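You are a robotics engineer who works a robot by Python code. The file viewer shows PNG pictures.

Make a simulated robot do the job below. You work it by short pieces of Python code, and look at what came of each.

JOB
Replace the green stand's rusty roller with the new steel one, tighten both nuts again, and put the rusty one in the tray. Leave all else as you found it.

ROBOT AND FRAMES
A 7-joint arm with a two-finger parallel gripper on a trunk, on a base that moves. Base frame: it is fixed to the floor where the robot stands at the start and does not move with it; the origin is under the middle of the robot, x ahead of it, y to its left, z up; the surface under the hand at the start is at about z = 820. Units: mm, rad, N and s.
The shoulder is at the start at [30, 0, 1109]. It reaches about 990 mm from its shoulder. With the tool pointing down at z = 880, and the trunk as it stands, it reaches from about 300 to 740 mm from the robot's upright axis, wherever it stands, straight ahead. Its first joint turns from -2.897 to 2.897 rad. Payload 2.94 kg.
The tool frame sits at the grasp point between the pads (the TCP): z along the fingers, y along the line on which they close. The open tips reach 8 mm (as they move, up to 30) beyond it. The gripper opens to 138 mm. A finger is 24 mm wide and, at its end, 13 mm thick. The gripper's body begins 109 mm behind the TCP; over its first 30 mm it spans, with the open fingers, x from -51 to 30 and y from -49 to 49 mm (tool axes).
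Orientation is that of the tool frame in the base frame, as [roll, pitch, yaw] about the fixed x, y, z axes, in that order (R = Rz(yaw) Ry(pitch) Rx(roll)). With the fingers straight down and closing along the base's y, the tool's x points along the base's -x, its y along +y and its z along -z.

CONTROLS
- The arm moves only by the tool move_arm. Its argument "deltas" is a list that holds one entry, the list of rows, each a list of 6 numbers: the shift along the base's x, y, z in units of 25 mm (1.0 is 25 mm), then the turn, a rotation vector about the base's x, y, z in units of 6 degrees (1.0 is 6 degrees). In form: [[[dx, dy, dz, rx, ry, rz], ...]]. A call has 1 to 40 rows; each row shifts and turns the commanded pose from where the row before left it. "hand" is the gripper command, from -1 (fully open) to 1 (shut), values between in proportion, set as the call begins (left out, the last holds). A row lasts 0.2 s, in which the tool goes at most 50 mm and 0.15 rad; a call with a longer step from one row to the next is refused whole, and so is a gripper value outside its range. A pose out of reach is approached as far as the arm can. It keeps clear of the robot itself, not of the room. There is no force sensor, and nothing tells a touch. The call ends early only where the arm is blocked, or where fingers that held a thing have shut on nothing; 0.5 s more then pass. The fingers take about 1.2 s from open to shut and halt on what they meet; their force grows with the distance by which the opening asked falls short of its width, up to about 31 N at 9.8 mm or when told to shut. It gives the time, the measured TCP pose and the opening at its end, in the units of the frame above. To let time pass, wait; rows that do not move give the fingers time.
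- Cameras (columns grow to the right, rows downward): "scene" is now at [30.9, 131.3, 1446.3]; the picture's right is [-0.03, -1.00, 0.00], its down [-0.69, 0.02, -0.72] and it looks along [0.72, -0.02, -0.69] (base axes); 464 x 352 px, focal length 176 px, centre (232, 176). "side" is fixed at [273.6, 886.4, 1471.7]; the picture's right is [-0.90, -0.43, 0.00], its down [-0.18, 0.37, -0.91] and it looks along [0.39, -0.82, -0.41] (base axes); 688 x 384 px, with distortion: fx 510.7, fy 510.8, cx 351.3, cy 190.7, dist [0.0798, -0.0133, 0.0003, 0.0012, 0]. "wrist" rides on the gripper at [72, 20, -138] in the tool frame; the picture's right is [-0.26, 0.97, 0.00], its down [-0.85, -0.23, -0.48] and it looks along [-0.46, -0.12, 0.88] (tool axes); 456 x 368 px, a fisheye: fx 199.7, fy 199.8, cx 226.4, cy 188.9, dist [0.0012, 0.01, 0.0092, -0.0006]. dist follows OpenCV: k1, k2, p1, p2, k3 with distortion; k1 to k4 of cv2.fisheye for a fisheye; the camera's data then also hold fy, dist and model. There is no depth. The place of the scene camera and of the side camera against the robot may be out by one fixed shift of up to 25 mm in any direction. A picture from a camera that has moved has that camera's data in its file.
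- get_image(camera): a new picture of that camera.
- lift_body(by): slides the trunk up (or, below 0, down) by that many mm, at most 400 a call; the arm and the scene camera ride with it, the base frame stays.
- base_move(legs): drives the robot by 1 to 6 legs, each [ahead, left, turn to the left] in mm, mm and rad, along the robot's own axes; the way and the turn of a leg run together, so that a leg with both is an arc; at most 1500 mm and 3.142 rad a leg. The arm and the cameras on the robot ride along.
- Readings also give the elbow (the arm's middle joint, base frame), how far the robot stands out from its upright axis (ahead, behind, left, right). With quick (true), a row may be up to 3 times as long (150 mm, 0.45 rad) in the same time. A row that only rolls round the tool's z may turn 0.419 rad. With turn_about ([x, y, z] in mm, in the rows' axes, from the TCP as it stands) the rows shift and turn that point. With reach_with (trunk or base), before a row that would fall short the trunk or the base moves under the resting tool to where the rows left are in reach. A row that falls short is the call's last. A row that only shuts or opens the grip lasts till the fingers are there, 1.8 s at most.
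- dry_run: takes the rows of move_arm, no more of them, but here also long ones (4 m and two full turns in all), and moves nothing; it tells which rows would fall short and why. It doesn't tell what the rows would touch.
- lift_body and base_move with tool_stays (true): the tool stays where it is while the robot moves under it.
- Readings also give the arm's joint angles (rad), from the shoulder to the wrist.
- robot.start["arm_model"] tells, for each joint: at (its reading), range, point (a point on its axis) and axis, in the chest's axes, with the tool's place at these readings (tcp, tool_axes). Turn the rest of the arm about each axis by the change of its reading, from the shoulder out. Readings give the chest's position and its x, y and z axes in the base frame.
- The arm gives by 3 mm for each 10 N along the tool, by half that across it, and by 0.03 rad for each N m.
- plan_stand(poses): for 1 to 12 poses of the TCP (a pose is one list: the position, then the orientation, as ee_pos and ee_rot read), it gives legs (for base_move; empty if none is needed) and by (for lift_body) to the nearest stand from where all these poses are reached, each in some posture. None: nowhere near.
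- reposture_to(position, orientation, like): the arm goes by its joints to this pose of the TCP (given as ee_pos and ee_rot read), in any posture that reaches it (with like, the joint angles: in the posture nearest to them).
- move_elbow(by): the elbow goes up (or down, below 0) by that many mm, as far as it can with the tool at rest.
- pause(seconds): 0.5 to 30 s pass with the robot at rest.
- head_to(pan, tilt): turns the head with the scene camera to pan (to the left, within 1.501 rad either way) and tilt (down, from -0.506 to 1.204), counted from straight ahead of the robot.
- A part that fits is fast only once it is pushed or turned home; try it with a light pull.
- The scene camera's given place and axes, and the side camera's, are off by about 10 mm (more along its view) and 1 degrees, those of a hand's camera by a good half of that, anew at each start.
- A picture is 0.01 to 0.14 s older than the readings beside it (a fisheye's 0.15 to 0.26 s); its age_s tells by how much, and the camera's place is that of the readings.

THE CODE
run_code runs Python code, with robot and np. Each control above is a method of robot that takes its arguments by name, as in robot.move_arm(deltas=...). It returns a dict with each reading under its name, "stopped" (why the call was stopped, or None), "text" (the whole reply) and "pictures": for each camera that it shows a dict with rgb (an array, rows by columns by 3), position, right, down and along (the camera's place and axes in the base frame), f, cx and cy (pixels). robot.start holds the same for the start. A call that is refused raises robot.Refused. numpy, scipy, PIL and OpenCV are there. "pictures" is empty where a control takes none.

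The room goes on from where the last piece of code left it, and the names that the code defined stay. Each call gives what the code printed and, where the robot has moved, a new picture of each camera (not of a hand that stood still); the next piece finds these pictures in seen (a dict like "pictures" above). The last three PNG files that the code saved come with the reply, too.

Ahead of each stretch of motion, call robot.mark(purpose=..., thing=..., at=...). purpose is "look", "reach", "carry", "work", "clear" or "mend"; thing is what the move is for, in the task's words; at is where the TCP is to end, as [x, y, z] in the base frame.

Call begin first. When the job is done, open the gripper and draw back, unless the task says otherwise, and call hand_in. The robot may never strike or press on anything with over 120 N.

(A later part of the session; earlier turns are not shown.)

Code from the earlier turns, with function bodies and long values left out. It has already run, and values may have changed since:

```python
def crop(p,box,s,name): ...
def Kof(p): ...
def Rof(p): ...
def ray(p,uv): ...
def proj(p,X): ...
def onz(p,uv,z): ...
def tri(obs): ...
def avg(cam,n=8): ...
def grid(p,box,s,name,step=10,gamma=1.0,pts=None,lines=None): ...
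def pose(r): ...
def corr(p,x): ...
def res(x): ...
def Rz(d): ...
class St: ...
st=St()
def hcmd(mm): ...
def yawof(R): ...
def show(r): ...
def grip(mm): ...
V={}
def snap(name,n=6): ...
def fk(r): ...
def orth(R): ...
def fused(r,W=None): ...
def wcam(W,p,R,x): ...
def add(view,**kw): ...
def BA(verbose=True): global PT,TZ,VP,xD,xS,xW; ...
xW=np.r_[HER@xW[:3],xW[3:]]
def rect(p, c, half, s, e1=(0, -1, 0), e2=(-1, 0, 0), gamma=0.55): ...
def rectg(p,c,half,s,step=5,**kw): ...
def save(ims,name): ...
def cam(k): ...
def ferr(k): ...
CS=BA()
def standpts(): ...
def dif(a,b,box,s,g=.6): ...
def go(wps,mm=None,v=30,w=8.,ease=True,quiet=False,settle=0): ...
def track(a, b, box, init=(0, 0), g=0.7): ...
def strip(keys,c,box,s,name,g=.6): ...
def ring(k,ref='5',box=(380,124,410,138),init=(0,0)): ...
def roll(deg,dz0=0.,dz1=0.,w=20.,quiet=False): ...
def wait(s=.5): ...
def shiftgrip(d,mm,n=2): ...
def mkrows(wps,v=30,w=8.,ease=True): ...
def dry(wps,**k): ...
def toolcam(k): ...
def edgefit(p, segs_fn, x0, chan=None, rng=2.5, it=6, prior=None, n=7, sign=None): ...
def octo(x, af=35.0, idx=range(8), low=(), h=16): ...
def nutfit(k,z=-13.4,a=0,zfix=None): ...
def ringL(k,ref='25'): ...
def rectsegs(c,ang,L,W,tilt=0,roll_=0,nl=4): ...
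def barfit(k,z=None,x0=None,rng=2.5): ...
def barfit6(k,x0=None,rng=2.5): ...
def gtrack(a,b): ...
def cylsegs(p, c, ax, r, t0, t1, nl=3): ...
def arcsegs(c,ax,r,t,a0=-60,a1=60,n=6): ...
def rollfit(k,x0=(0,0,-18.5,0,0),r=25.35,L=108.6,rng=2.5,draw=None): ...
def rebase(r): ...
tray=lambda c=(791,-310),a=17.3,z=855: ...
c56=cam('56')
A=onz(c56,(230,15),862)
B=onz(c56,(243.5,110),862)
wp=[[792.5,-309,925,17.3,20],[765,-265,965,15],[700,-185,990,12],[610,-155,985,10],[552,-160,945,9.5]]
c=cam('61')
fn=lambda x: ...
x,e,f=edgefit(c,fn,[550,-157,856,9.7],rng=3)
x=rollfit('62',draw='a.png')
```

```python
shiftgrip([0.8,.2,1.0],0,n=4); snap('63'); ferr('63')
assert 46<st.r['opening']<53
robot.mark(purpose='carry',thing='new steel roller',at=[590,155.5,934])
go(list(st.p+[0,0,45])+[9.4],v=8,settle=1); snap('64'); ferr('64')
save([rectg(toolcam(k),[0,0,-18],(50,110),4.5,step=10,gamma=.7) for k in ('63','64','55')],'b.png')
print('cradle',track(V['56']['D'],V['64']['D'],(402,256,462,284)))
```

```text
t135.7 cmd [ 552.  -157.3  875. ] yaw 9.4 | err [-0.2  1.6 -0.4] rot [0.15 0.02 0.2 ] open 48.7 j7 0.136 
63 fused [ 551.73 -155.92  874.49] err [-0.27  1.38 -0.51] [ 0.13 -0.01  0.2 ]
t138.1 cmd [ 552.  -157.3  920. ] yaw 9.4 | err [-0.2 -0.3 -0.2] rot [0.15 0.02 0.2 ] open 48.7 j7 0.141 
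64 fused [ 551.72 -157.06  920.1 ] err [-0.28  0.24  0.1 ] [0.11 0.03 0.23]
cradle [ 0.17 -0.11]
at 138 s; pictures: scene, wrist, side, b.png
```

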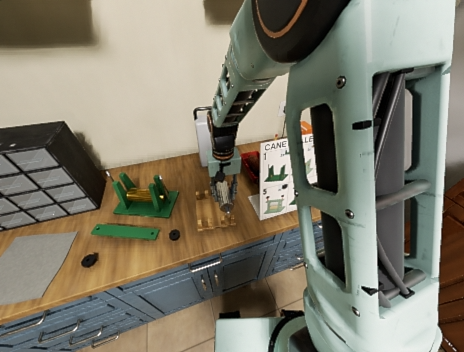

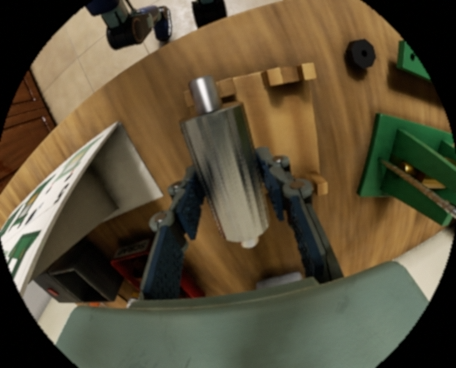

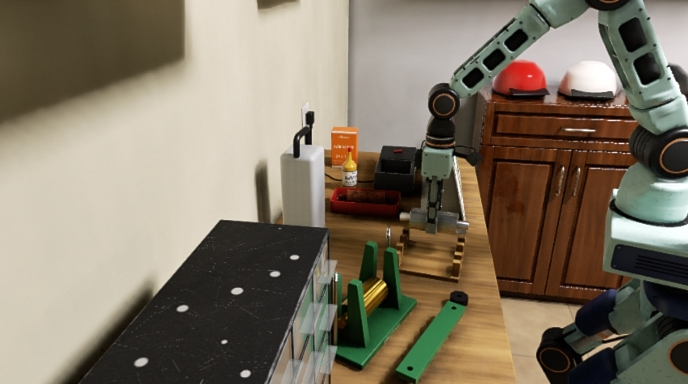

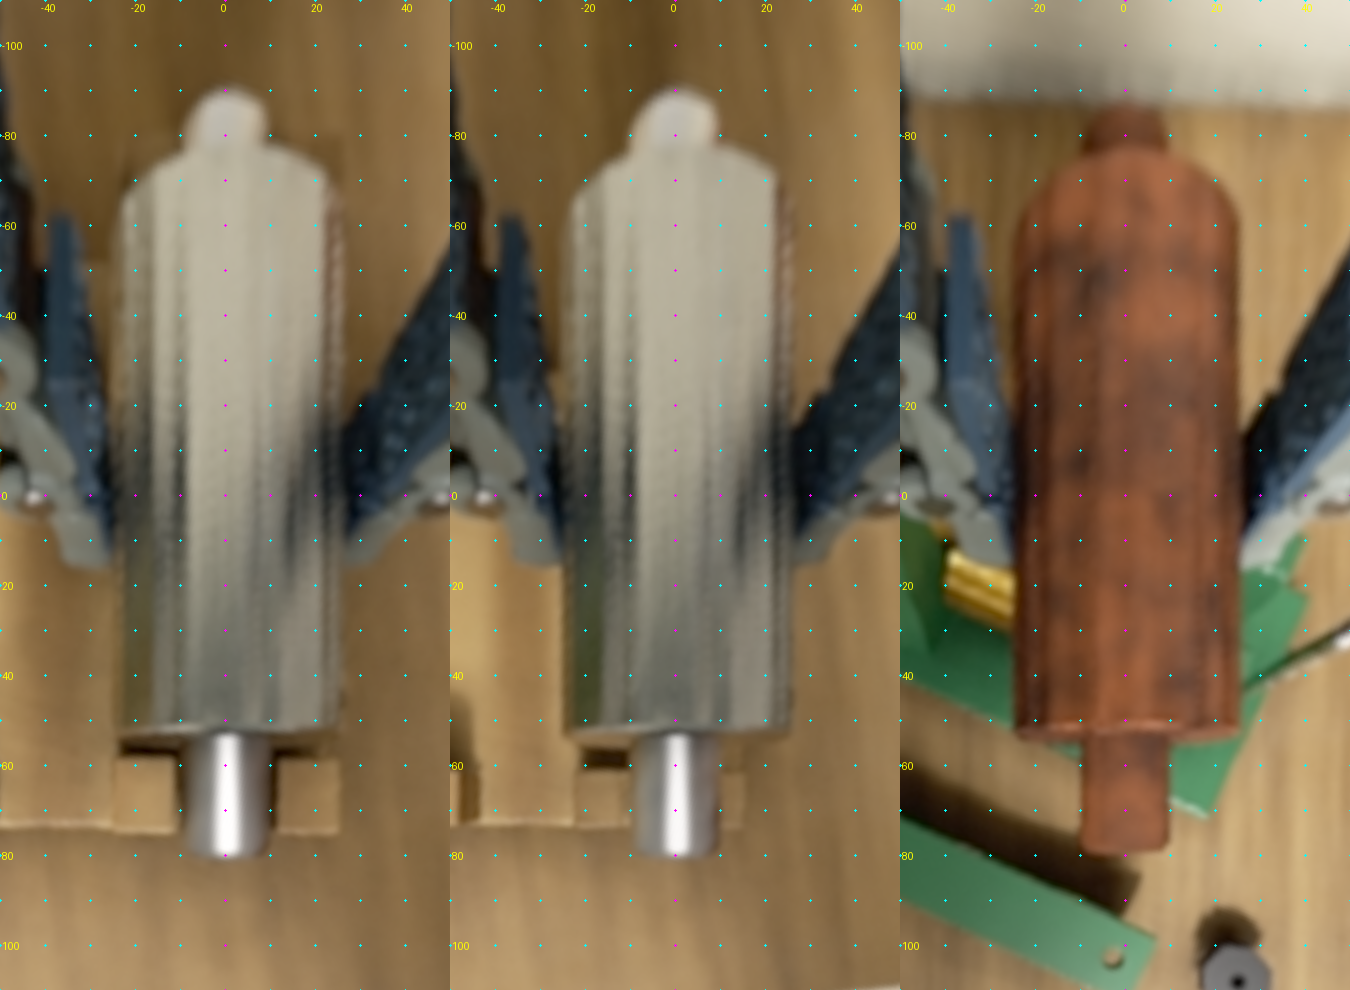

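```python
go([[565,-155,1000,35],[600,-153,1055,83.7]],w=8.4)
r=robot.base_move(legs=[[-95,308,0]]); print(r['text']); rebase(r); snap('65'); ferr('65')
grid(cam('65'),(0,0,456,320),3,'a.png',step=20,gamma=.7,pts=standpts())
```

```text
t140.6 cmd [ 600. -153. 1055.] yaw 83.7 | err [-0.3  0.6  1.8] rot [0.09 0.26 0.1 ] open 48.7 j7 -1.091 
time: 143.9
ee_pos: [505.0, 149.4, 1056.7]
ee_rot: [3.139, -0.001, -1.685]
opening: 48.7
joint angles: [-0.169, 0.38, 0.185, 1.585, -0.072, 1.185, -1.091]
elbow: [189.4, 28.4, 1430.3]
trunk travel left (down, up): [-329.0, 125.0]
robot x, y, heading: [-2.2, -4.9, -0.004]
stands out: [557.0, 283.0, 283.0, 283.0]
chest position: [-1.1, -2.5, 1108.3]
chest axes: [[1.0, -0.0031, -0.0008], [0.0031, 1.0, -0.0001], [0.0008, 0.0001, 1.0]]
head pan, tilt: [-0.033, 0.766]
65 fused [ 505.18  148.84 1057.53] err [ 0.02 -0.56  0.6 ] [0.02 0.2  0.01]
at 144 s; pictures: scene, wrist, side, a.png
```

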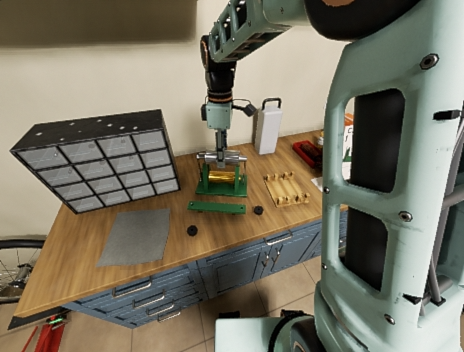

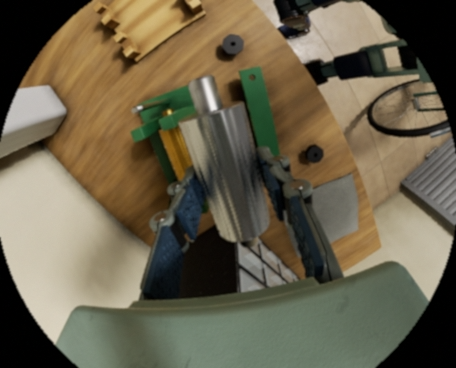

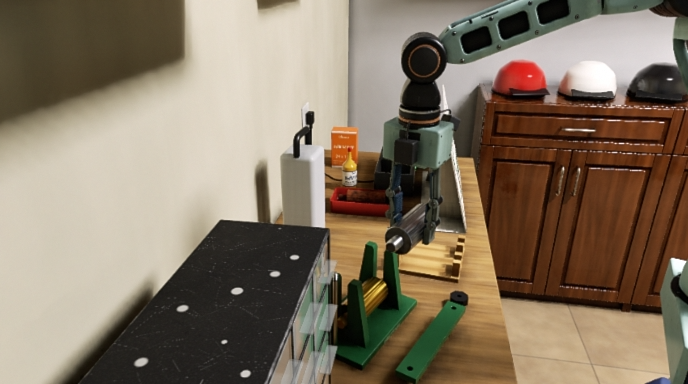

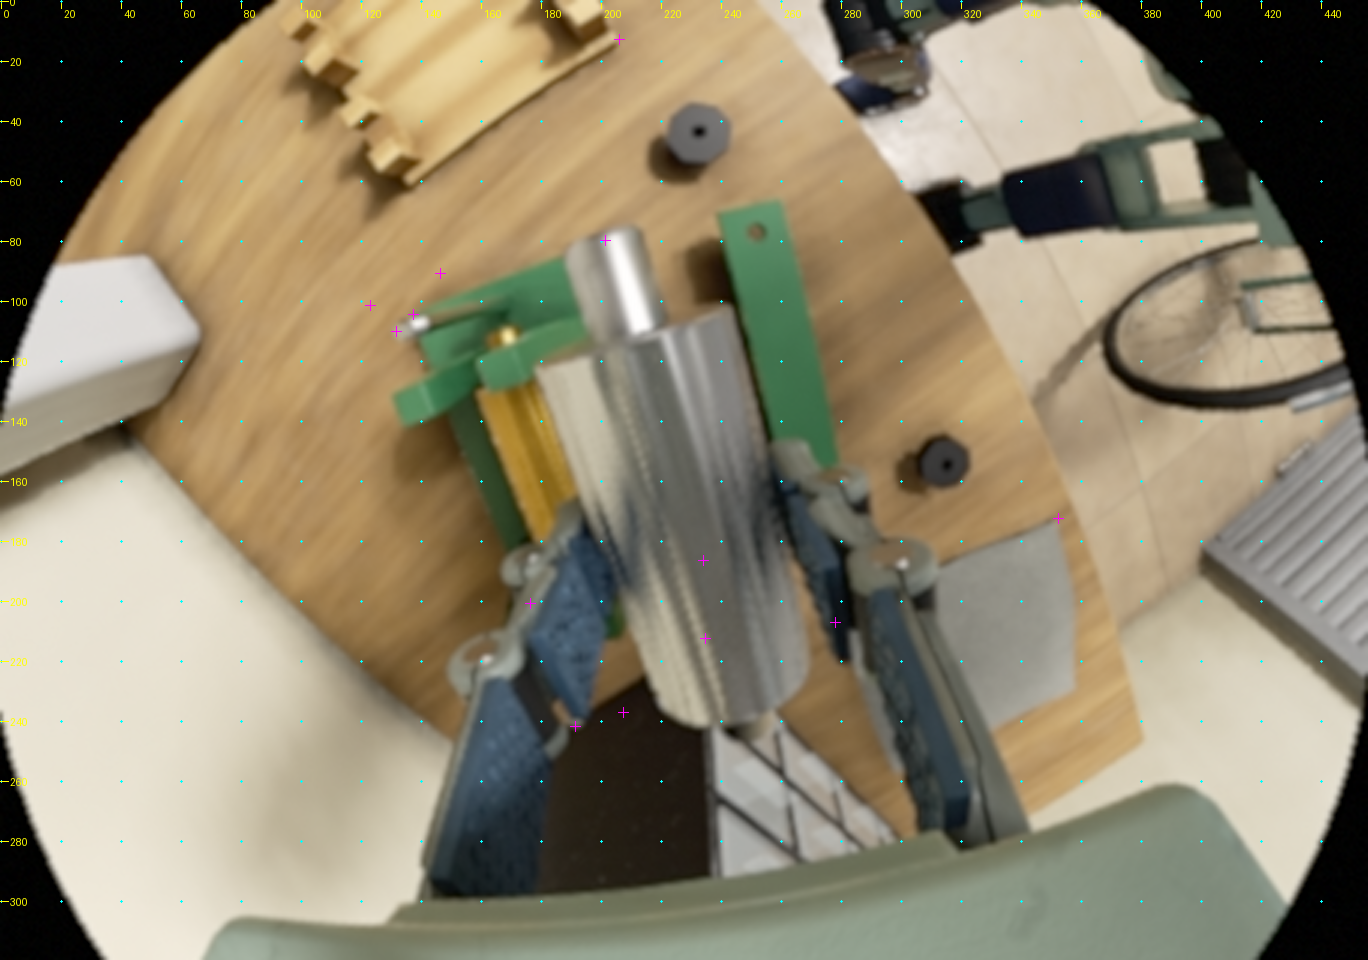

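```python
go([[560,153,1052,83.6],[586,155,1035,83.6],[590,155.5,1007,83.6,15]],settle=2); snap('66'); ferr('66')
def relcam(k):
    p,R=fused(V[k]['r'],V[k]['W']); return wcam(V[k]['W'],np.array([0,0,p[2]]),Rz(-yawof(R))@R,xW)
def standfit(k,draw=None,x0=(0,0,0),inner=True):
    c=relcam(k)
    def fn(x):
        R=Rz(x[2]); f=lambda a,b,z:np.array([x[0],x[1],0])+R@[a,b,z]; S=[]
        for s in ((1,-1) if inner else (1,)):
            S+=[(f(-72,s*(14 if inner else 20),955),f(-72,s*30,955)),(f(-72,s*29.7,955),f(-57,s*29.7,955))]
        S+=[(f(-108.5,64,830),f(-108.5,25,830)),(f(-108.5,64.5,830),f(-60,64.5,830)),(f(-60,64.5,830),f(-10,64.5,830)),(f(-10,64.5,830),f(25,64.5,830))]
        if inner: S+=[(f(-108.5,-64,830),f(-108.5,-30,830)),(f(-108.5,-64.5,830),f(-60,-64.5,830))]
        return S
    x,e,f=edgefit(c,fn,x0,rng=2.5); print(k,'stand rel. to hand',x,'world',(Rz(V[k]['yaw'])@np.r_[x[:2],0])[:2],round(e,2),round(f,2))
    if draw: grid(c,(140,20,320,200),6,draw,gamma=.6,lines=fn(x))
    return x
for k in ['52','53','54']: standfit(k)
x=standfit('66','a.png')
save([rectg(relcam(k),[-70,0,955],(45,40),5,step=5) for k in ('52','54','66')],'b.png')
save([rectg(relcam(k),[-93.7,0,984],(20,20),10,step=5) for k in ('52','54','66')],'c.png')
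```

```text
t145.5 cmd [ 590.   155.5 1007. ] yaw 83.6 | err [-2.1 -0.4 -0.9] rot [-0.04  0.15 -0.14] open 48.7 j7 -1.112 
66 fused [ 587.46  155.88 1006.  ] err [-2.54  0.38 -1.  ] [-0.01  0.27 -0.1 ]
52 stand rel. to hand [-0.66 -1.55  0.01] world [ 1.46 -0.82] 0.33 0.86
53 stand rel. to hand [ 0.08 -1.47 -0.07] world [ 1.47 -0.08] 0.37 0.96
54 stand rel. to hand [ 0.53  0.04 -0.38] world [0.02 0.53] 0.45 0.9
66 stand rel. to hand [-0.54 -2.55  0.14] world [ 2.48 -0.83] 0.41 0.83
at 146 s; pictures: scene, wrist, side, a.png, b.png, c.png
```

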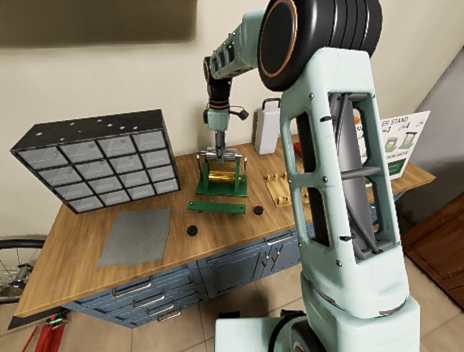

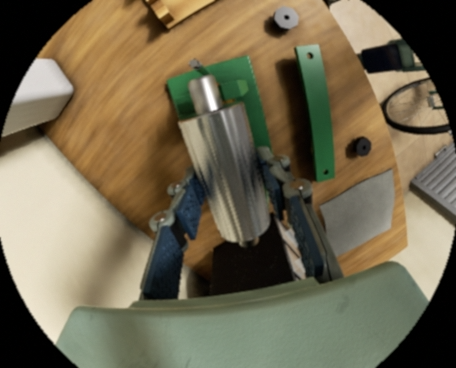

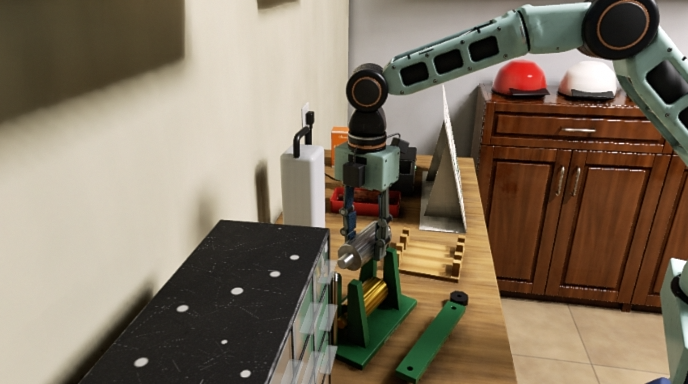

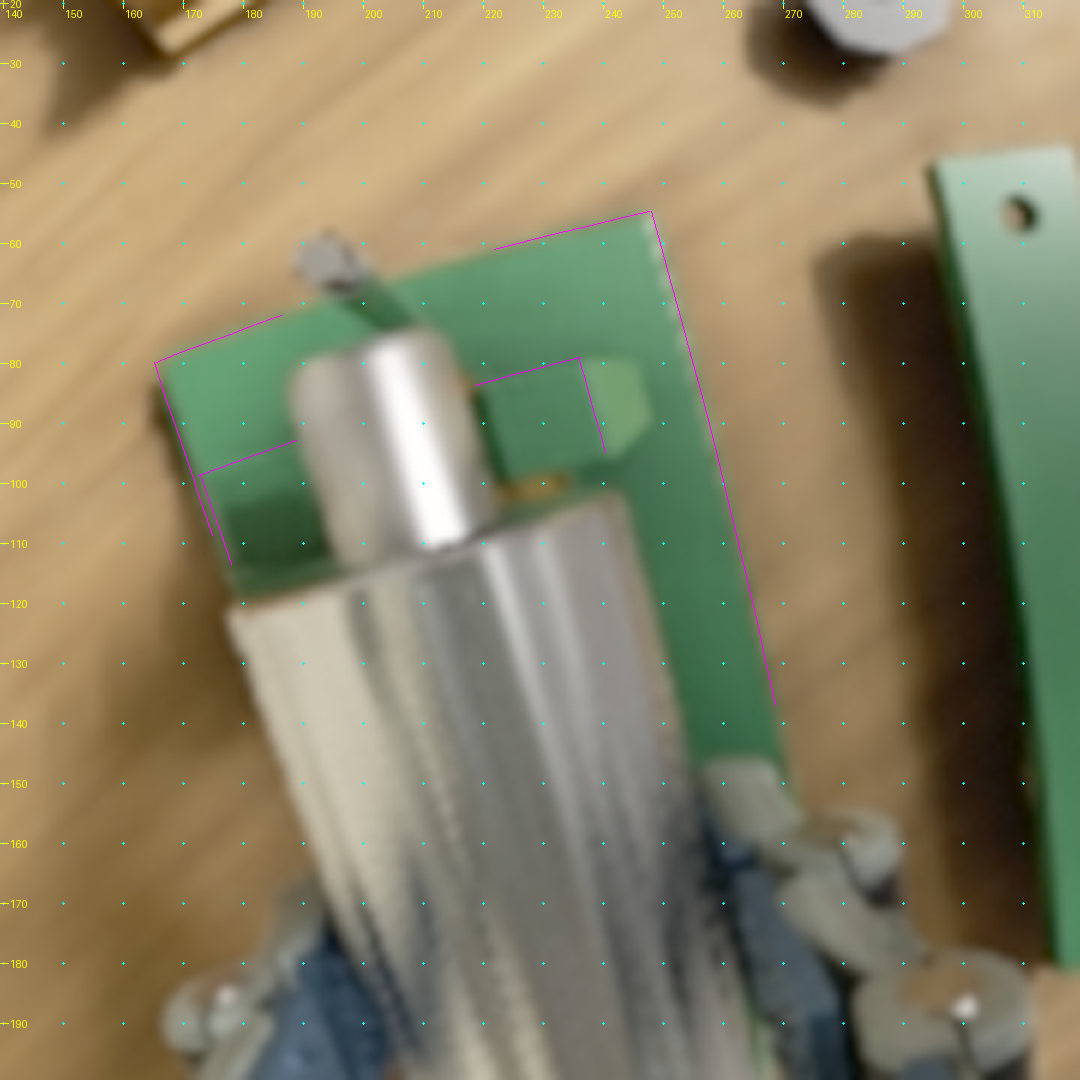

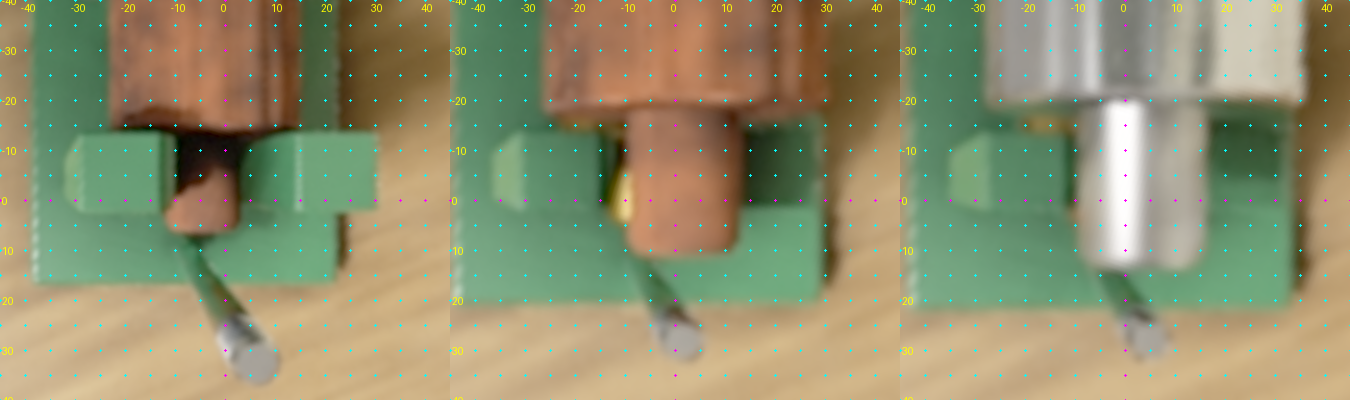

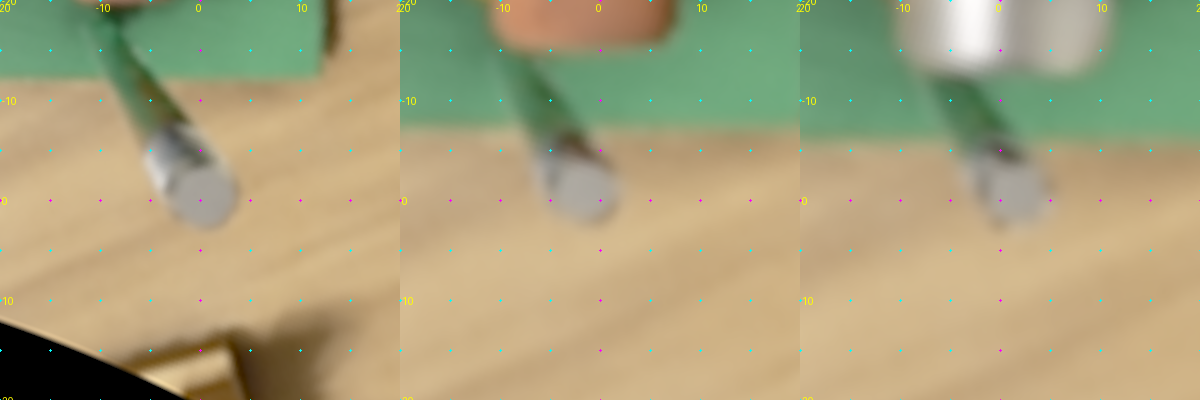

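```python
go([[591.0,155.4,998,83.7],[591.0,155.4,980,83.7]],v=6,settle=1); snap('67'); ferr('67'); x=standfit('67'); a=gtrack('66','67')
save([rectg(toolcam(k),[0,0,-18],(50,110),4.5,step=10,gamma=.7) for k in ('66','67')],'b.png')
save([rectg(relcam(k),[-93.7,0,984],(20,20),10,step=5) for k in ('52','67')],'c.png')
```

```text
t147.1 cmd [591.  155.4 980. ] yaw 83.7 | err [-1.1  0.  -0.4] rot [-0.04  0.15 -0.24] open 48.7 j7 -1.11 
67 fused [590.21 155.7  979.94] err [-0.79  0.3  -0.06] [ 0.02  0.24 -0.21]
67 stand rel. to hand [ 0.65 -1.44 -0.72] world [1.5  0.49] 0.36 0.89
66 67 side cam rise -25.71 cmd -27.00 reading -26.06 [-1.82 14.78]
at 147 s; pictures: scene, wrist, side, b.png, c.png
```

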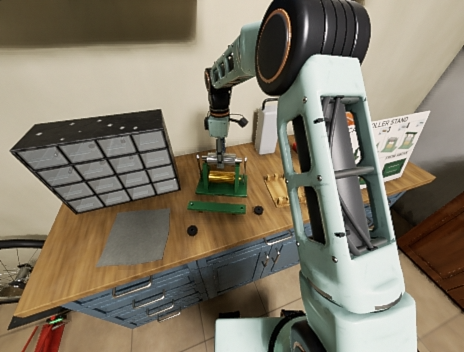

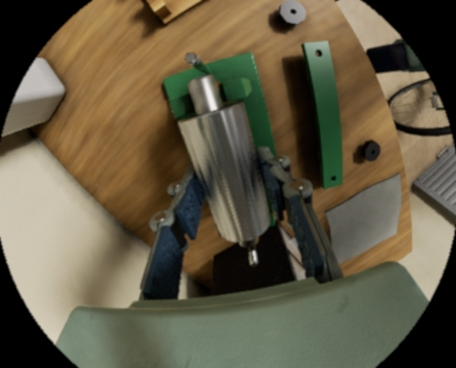

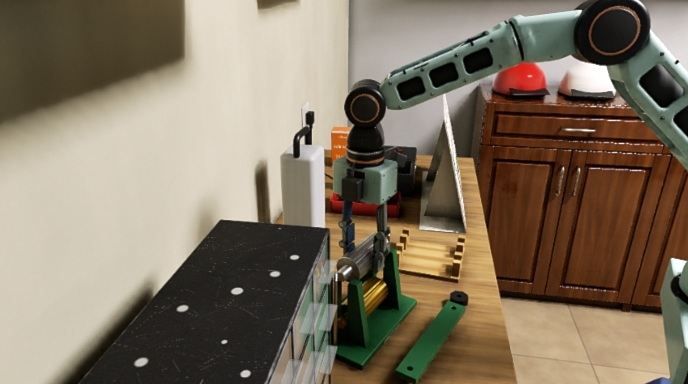

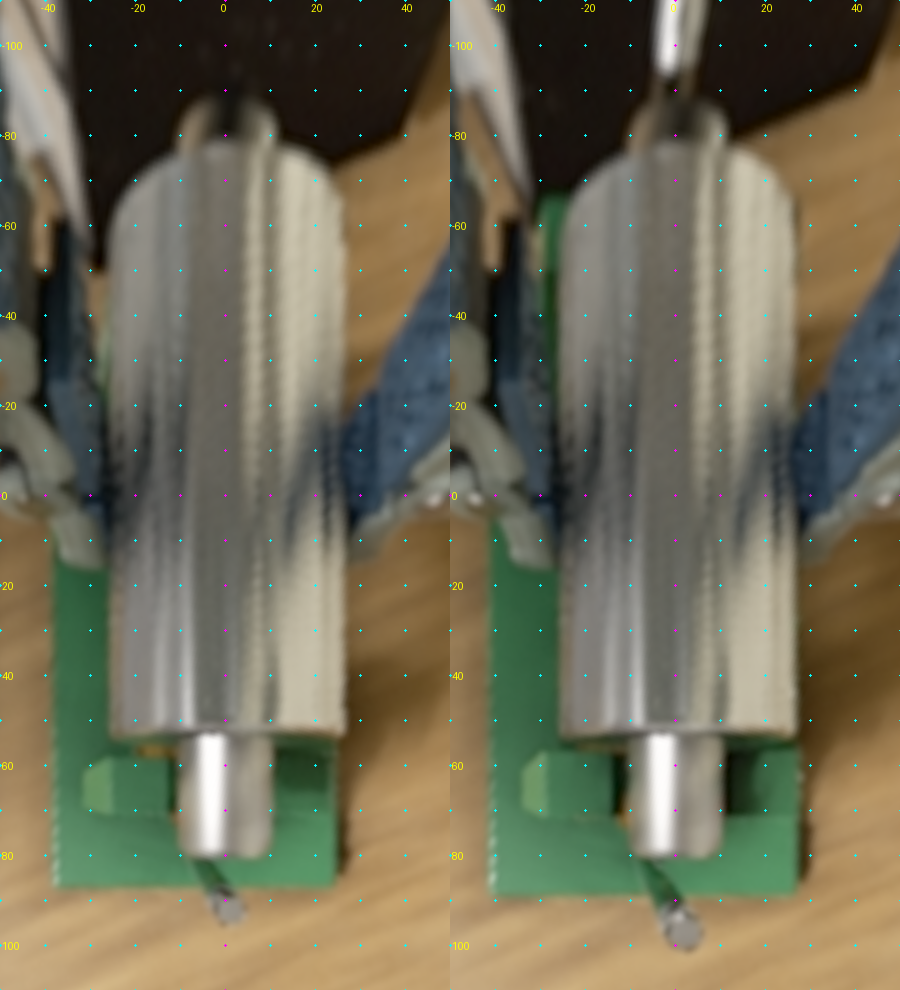

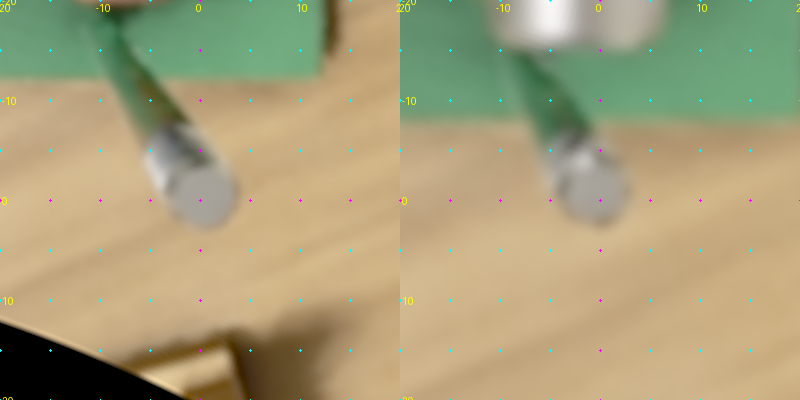

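```python
go([590.8,155.5,962,83.7],v=5); snap('68',3); ferr('68'); a=gtrack('67','68'); assert a<-15
go([[590.8,155.5,940,83.7,8],[590.8,155.5,931.5,83.7,4]],settle=1); snap('69'); ferr('69'); gtrack('68','69'); standfit('69')
strip(['52','69'],'W',(140,30,300,290),4,'a.png')
strip(['52','69'],'D',(322,225,412,360),7,'b.png')
```

```text
t148.5 cmd [590.8 155.5 962. ] yaw 83.7 | err [-1.  -0.6 -0.7] rot [-0.04  0.15 -0.24] open 48.7 j7 -1.108 
68 fused [589.92 155.49 961.51] err [-0.88 -0.01 -0.49] [ 0.03  0.22 -0.19]
67 68 side cam rise -19.28 cmd -18.00 reading -18.43 [ 0.41 10.79]
t150.0 cmd [590.8 155.5 931.5] yaw 83.7 | err [0.5 1.3 0.1] rot [-0.04  0.15 -0.24] open 48.7 j7 -1.103 
69 fused [591.13 156.13 931.86] err [0.33 0.63 0.36] [ 0.02  0.17 -0.2 ]
68 69 side cam rise -29.85 cmd -30.50 reading -29.65 [-0.83 16.41]
69 stand rel. to hand [-0.43 -1.42  0.06] world [ 1.37 -0.59] 0.47 0.81
at 150 s; pictures: scene, wrist, side, a.png, b.png
```

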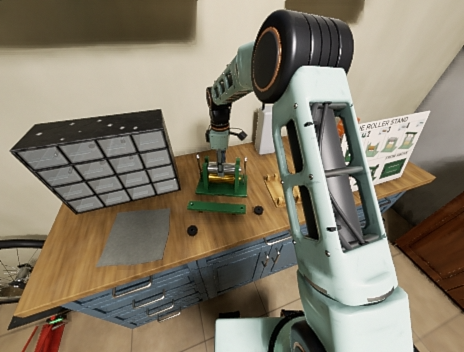

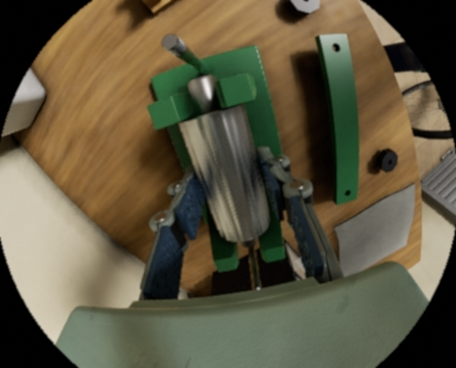

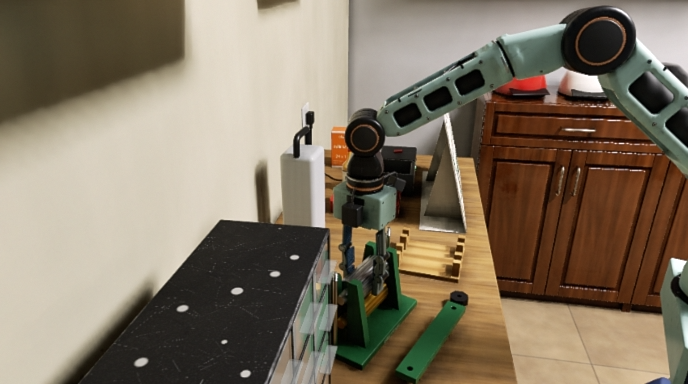

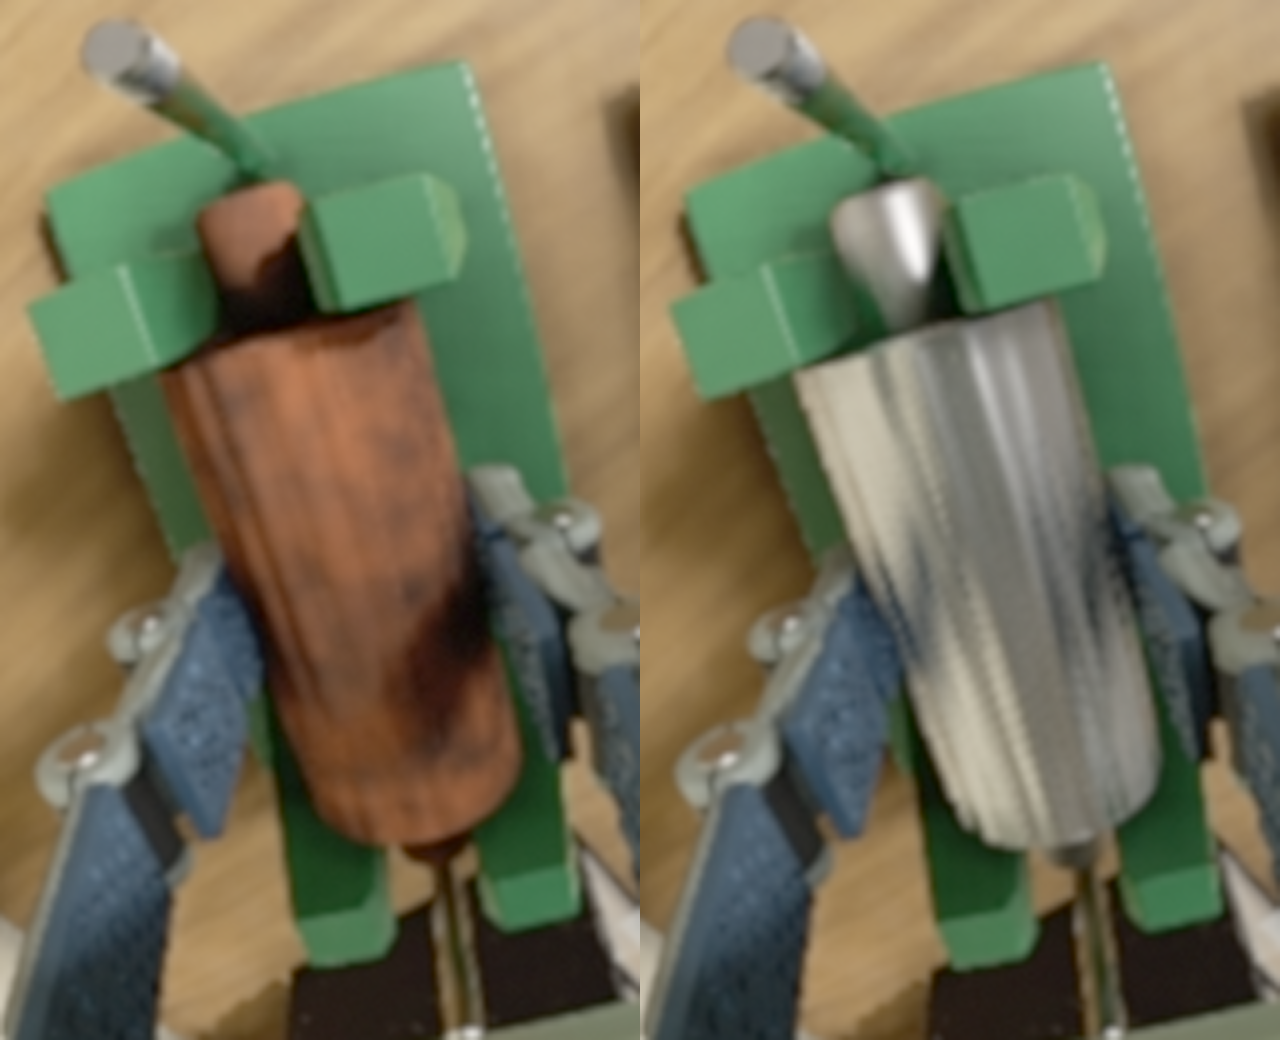

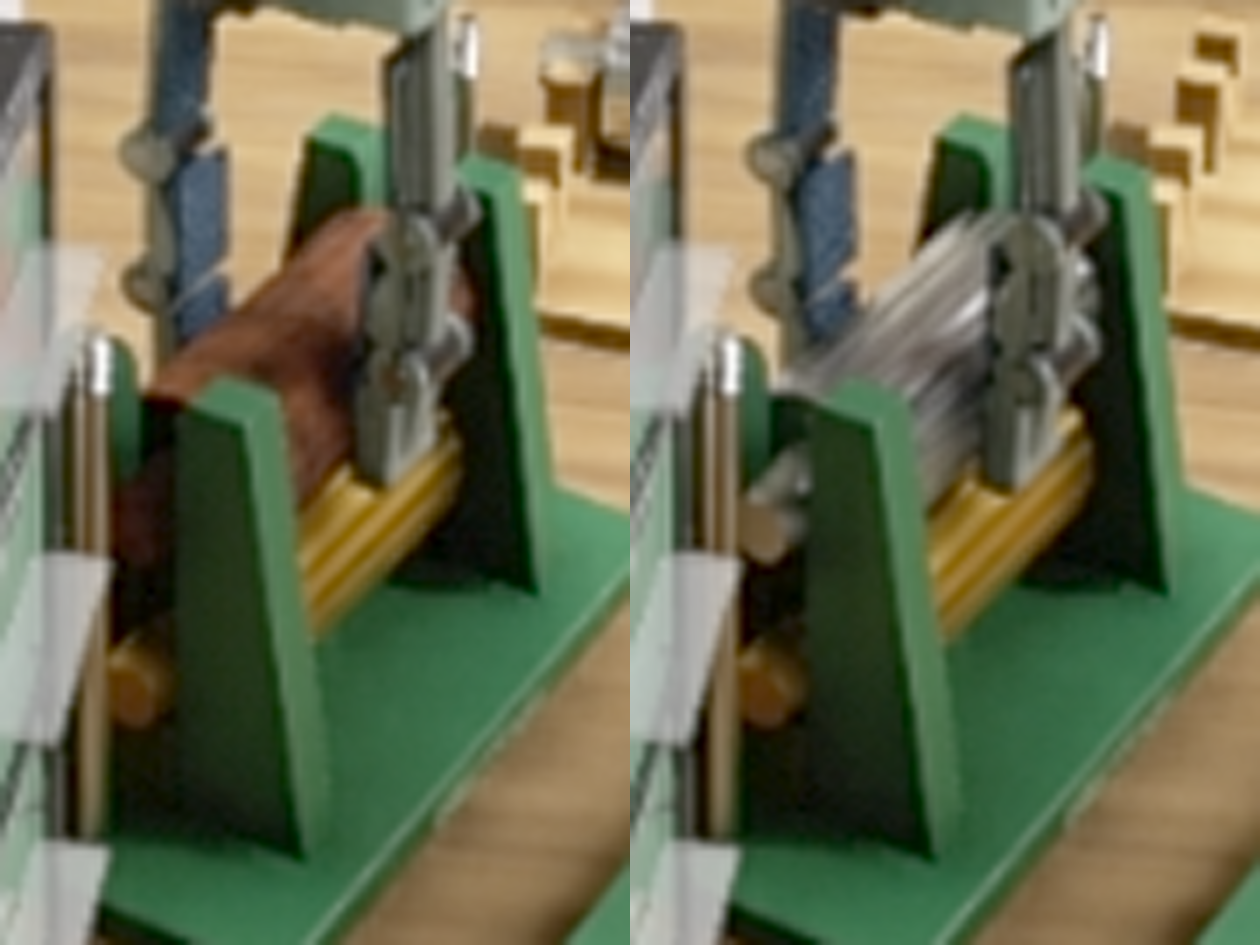

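```python
robot.mark(purpose='clear',thing='new steel roller',at=[590,155.5,990])
grip(62); snap('70',3); ferr('70'); gtrack('69','70')
robot.mark(purpose='reach',thing='top bar of the green stand',at=[445,176,872])
go([[590.5,155.5,985,83.7,25],[555,160,1008,83.7],[490,170,990,83.7],[452,175,945,83.7],[445.7,175.7,900,83.7,25]],v=38,settle=2); snap('71'); ferr('71')
x=barfit('71',856-fused(V['71']['r'],V['71']['W'])[0][2],x0=[0,0,0,218.5,35.5],rng=3)
strip(['49','71'],'D',(322,225,412,360),7,'b.png')
```

```text
t150.9 cmd [590.8 155.5 931.5] yaw 83.7 | err [-1.2 -1.1  1. ] rot [-0.04  0.15 -0.24] open 62.4 j7 -1.103 
70 fused [590.15 154.45 932.54] err [-0.65 -1.05  1.04] [-0.01  0.21 -0.2 ]
69 70 side cam rise 0.44 cmd 0.00 reading 0.68 [ 0.68 -0.24]
t153.6 cmd [445.7 175.7 900. ] yaw 83.7 | err [-1.2 -1.9  0.2] rot [-0.04  0.15 -0.24] open 62.4 j7 -0.942 
71 fused [444.27 174.37 901.13] err [-1.43 -1.33  1.13] [-0.03  0.25 -0.21]
71 bar in hand frame [  1.11  -2.09   0.1  217.52  35.55] z -45.1 world offset [2.2  0.87] 0.22 1.0
at 154 s; pictures: scene, wrist, side, b.png
```

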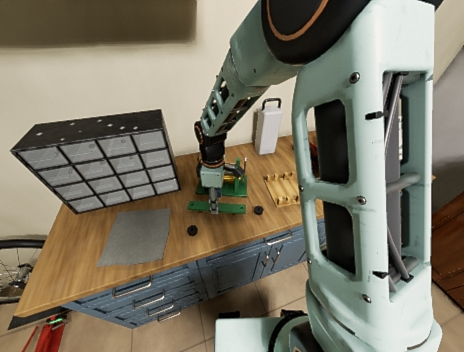

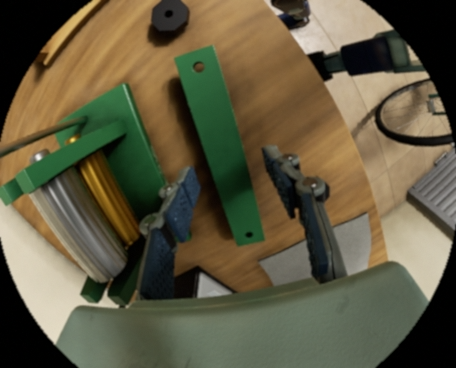

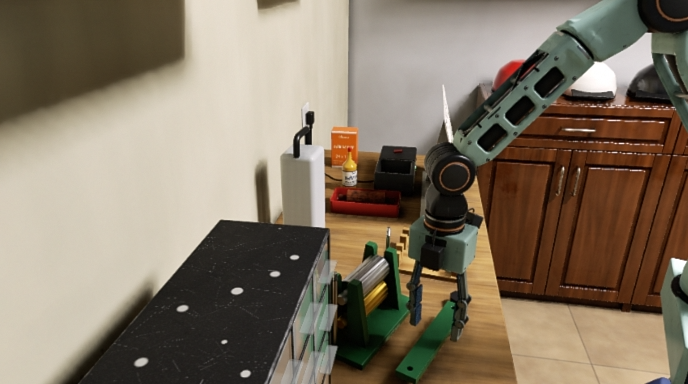

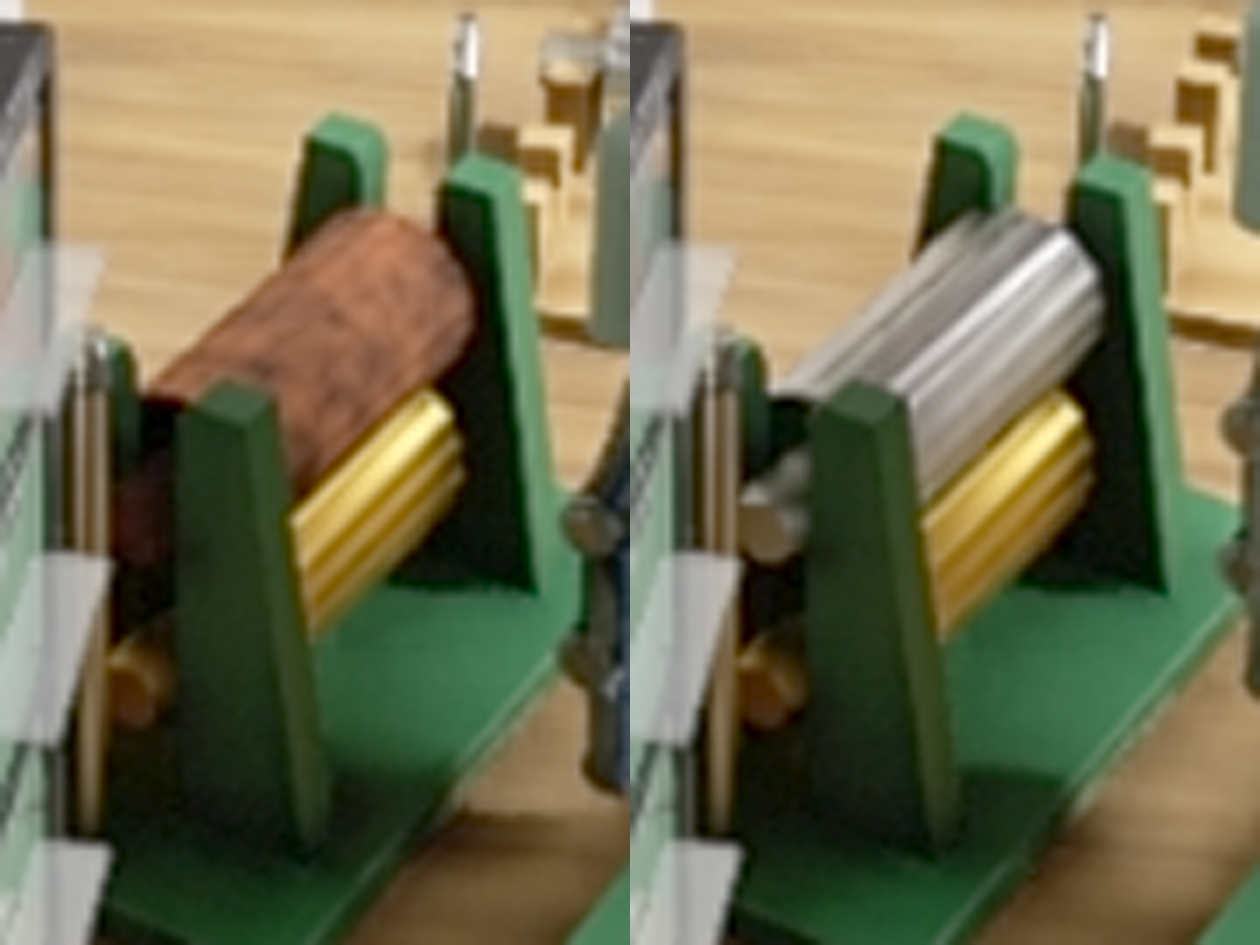

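```python
go([447.0,176.3,872,83.7],v=14,settle=2); snap('72'); ferr('72'); x=barfit('72',-17.2,x0=[0,0,0,218.5,35.5])
d=np.clip((Rz(st.yaw)@np.r_[x[:2]-[-.11,-.29],0])*.7,-1.5,1.5)
if np.linalg.norm(d)<.4: grip(0)
else: shiftgrip(d,0,n=4)
snap('73'); ferr('73'); x=barfit('73',-17.2,x0=[0,0,0,218.5,35.5])
print(track(V['48']['W'],V['73']['W'],(185,50,206,72)),track(V['48']['W'],V['73']['W'],(244,243,262,257)))
```

```text
t154.8 cmd [447.  176.3 872. ] yaw 83.7 | err [-1.7  1.5 -0.1] rot [-0.04  0.15 -0.13] open 62.4 j7 -0.927 
72 fused [446.   176.9  872.69] err [-1.    0.6   0.69] [-0.02  0.22 -0.14]
72 bar in hand frame [ -1.13   0.33   0.03 218.41  35.69] z -17.2 world offset [-0.45 -1.09] 0.33 0.9857142857142858
t156.6 cmd [446.49 175.64 872.  ] yaw 83.7 | err [-0.79 -0.54  0.9 ] rot [-0.04  0.15 -0.13] open 35.9 j7 -0.929 
73 fused [445.92 175.68 872.95] err [-0.57  0.04  0.95] [ 0.04  0.22 -0.11]
73 bar in hand frame [ -0.09  -0.26   0.07 218.48  35.41] z -17.2 world offset [ 0.25 -0.12] 0.3 0.9428571428571428
[ 0.2 -0. ] [0.   0.05]
at 157 s; pictures: scene, wrist, side
```

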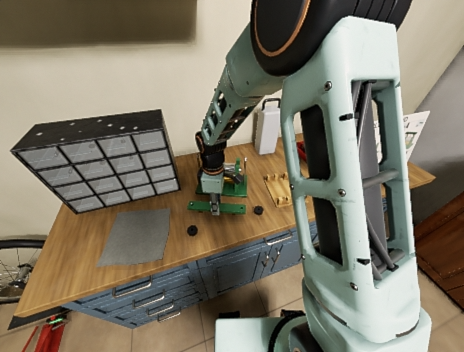

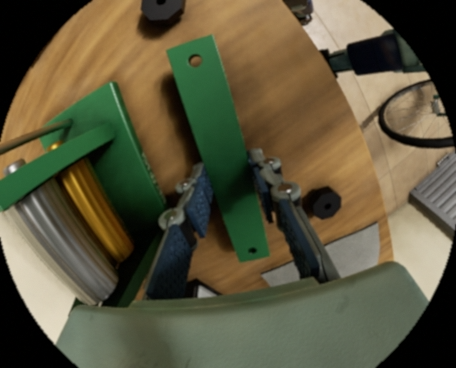

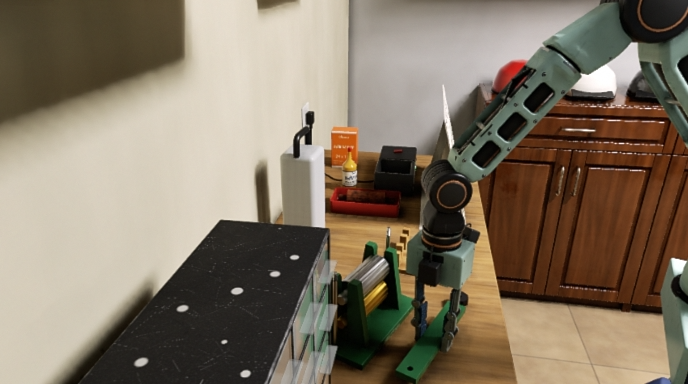

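```python
robot.mark(purpose='carry',thing='top bar of the green stand',at=[591,155.6,983])
go([[446.5,175.6,905,83.7,22],[458,173,975,83.7],[495,168,1032,83.7],[555,160,1054,83.7],[589,156,1046,83.7],[591.8,155.7,1035,83.7,14],[591.8,155.7,1014.5,83.7,8]],v=34,settle=2); snap('74'); ferr('74')
for k in ['42','43','44','74']: standfit(k,inner=False,x0=(0,-1,0))
print('stand px vs 44',track(V['44']['W'],V['74']['W'],(232,50,262,105)),'hole',track(V['44']['W'],V['74']['W'],(244,243,262,257)))
print('side: bar px vs 44',track(V['44']['D'],V['74']['D'],(384,215,404,228)),track(V['44']['D'],V['74']['D'],(336,258,356,276)))
strip(['43','44','74'],'W',(180,46,210,76),15,'a.png')
strip(['44','74'],'D',(322,205,412,300),8,'b.png')
```

```text
t159.7 cmd [ 591.8  155.7 1014.5] yaw 83.7 | err [-1.1  0.9 -1.2] rot [-0.04  0.15 -0.24] open 35.9 j7 -1.103 
74 fused [ 591.12  156.41 1013.42] err [-0.68  0.71 -1.08] [-0.03  0.27 -0.17]
42 stand rel. to hand [-1.61 -0.35 -0.51] world [ 0.17 -1.64] 0.33 0.93
43 stand rel. to hand [-1.33 -0.39 -0.89] world [ 0.25 -1.36] 0.4 0.93
44 stand rel. to hand [-1.69 -0.9  -0.31] world [ 0.71 -1.78] 0.29 0.71
74 stand rel. to hand [-2.51 -0.91 -0.66] world [ 0.62 -2.59] 0.28 0.79
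stand px vs 44 [ 0.05 -0.29] hole [-0.1  -0.04]
side: bar px vs 44 [-0.24 -0.11] [-0.32  0.13]
at 160 s; pictures: scene, wrist, side, a.png, b.png
```

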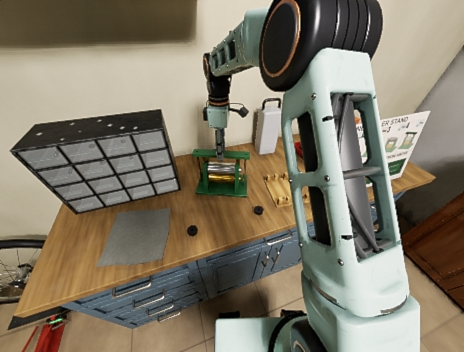

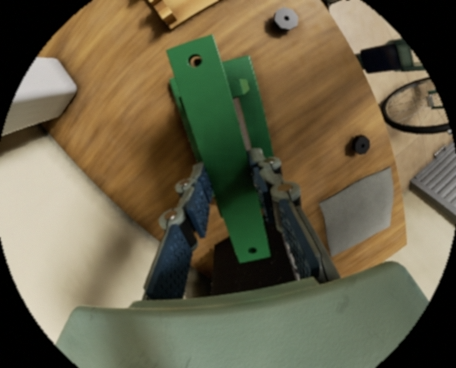

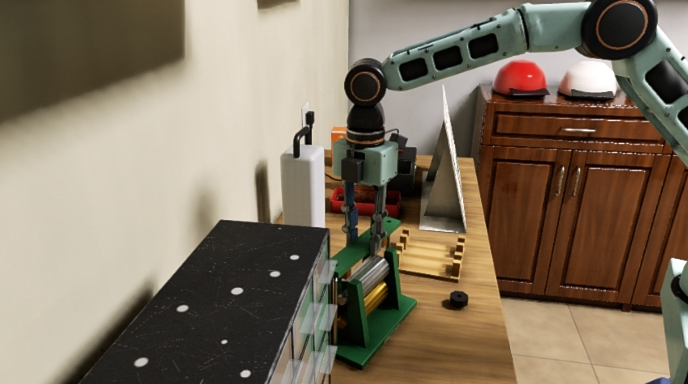

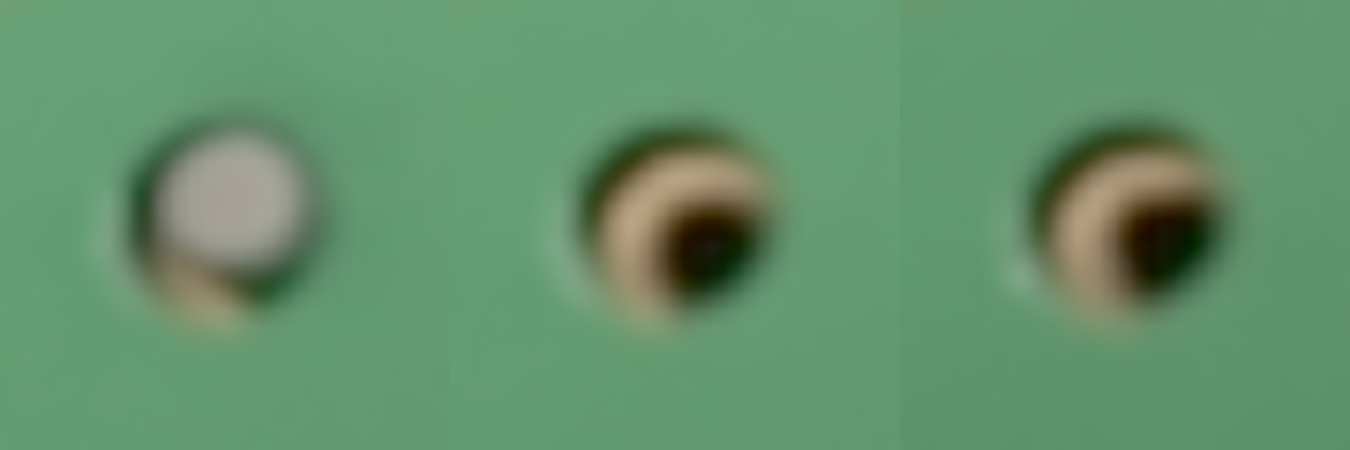

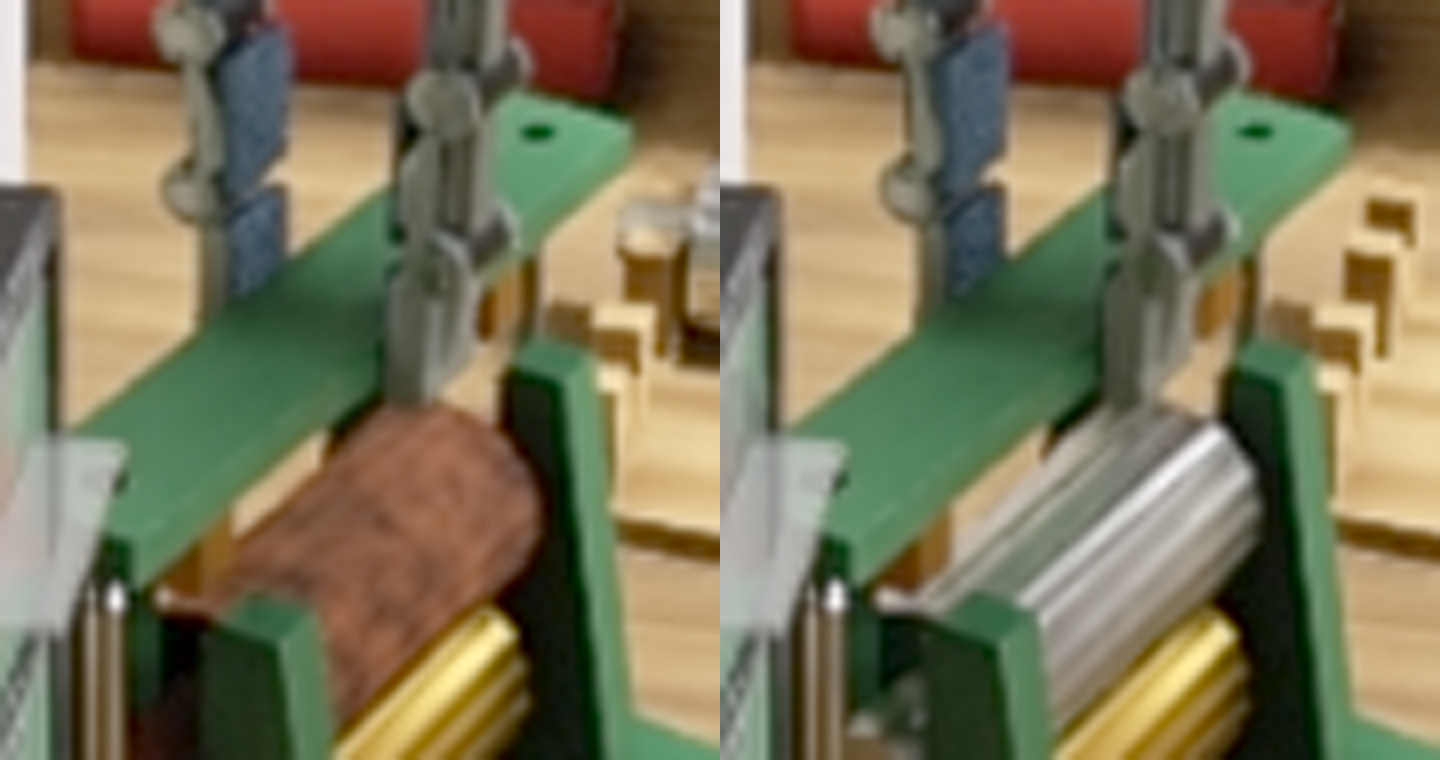

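```python
go([[591.4,154.9,1013.5,83.7,1.5],[591.4,154.9,1006,83.7,2.5]],ease=False,settle=1); snap('75'); ferr('75'); a=gtrack('74','75'); barfit('75',-17.2)
print('holes',track(V['74']['W'],V['75']['W'],(163,32,180,60)),track(V['74']['W'],V['75']['W'],(236,250,276,268)))
strip(['43','74','75'],'W',(180,46,210,76),15,'a.png')
```

```text
t160.8 cmd [ 591.4  154.9 1006. ] yaw 83.7 | err [0.6 1.3 0.1] rot [-0.01  0.38 -0.19] open 35.9 j7 -1.103 
75 fused [ 591.79  155.26 1006.38] err [0.39 0.36 0.38] [-0.    0.34 -0.2 ]
74 75 side cam rise -7.11 cmd -8.50 reading -7.04 [-0.06  4.12]
75 bar in hand frame [  0.84   0.4   -0.   220.35  36.71] z -17.2 world offset [-0.31  0.87] 0.31 0.8
holes [-0.14 -0.36] [-0.01  0.01]
at 161 s; pictures: scene, wrist, side, a.png
```

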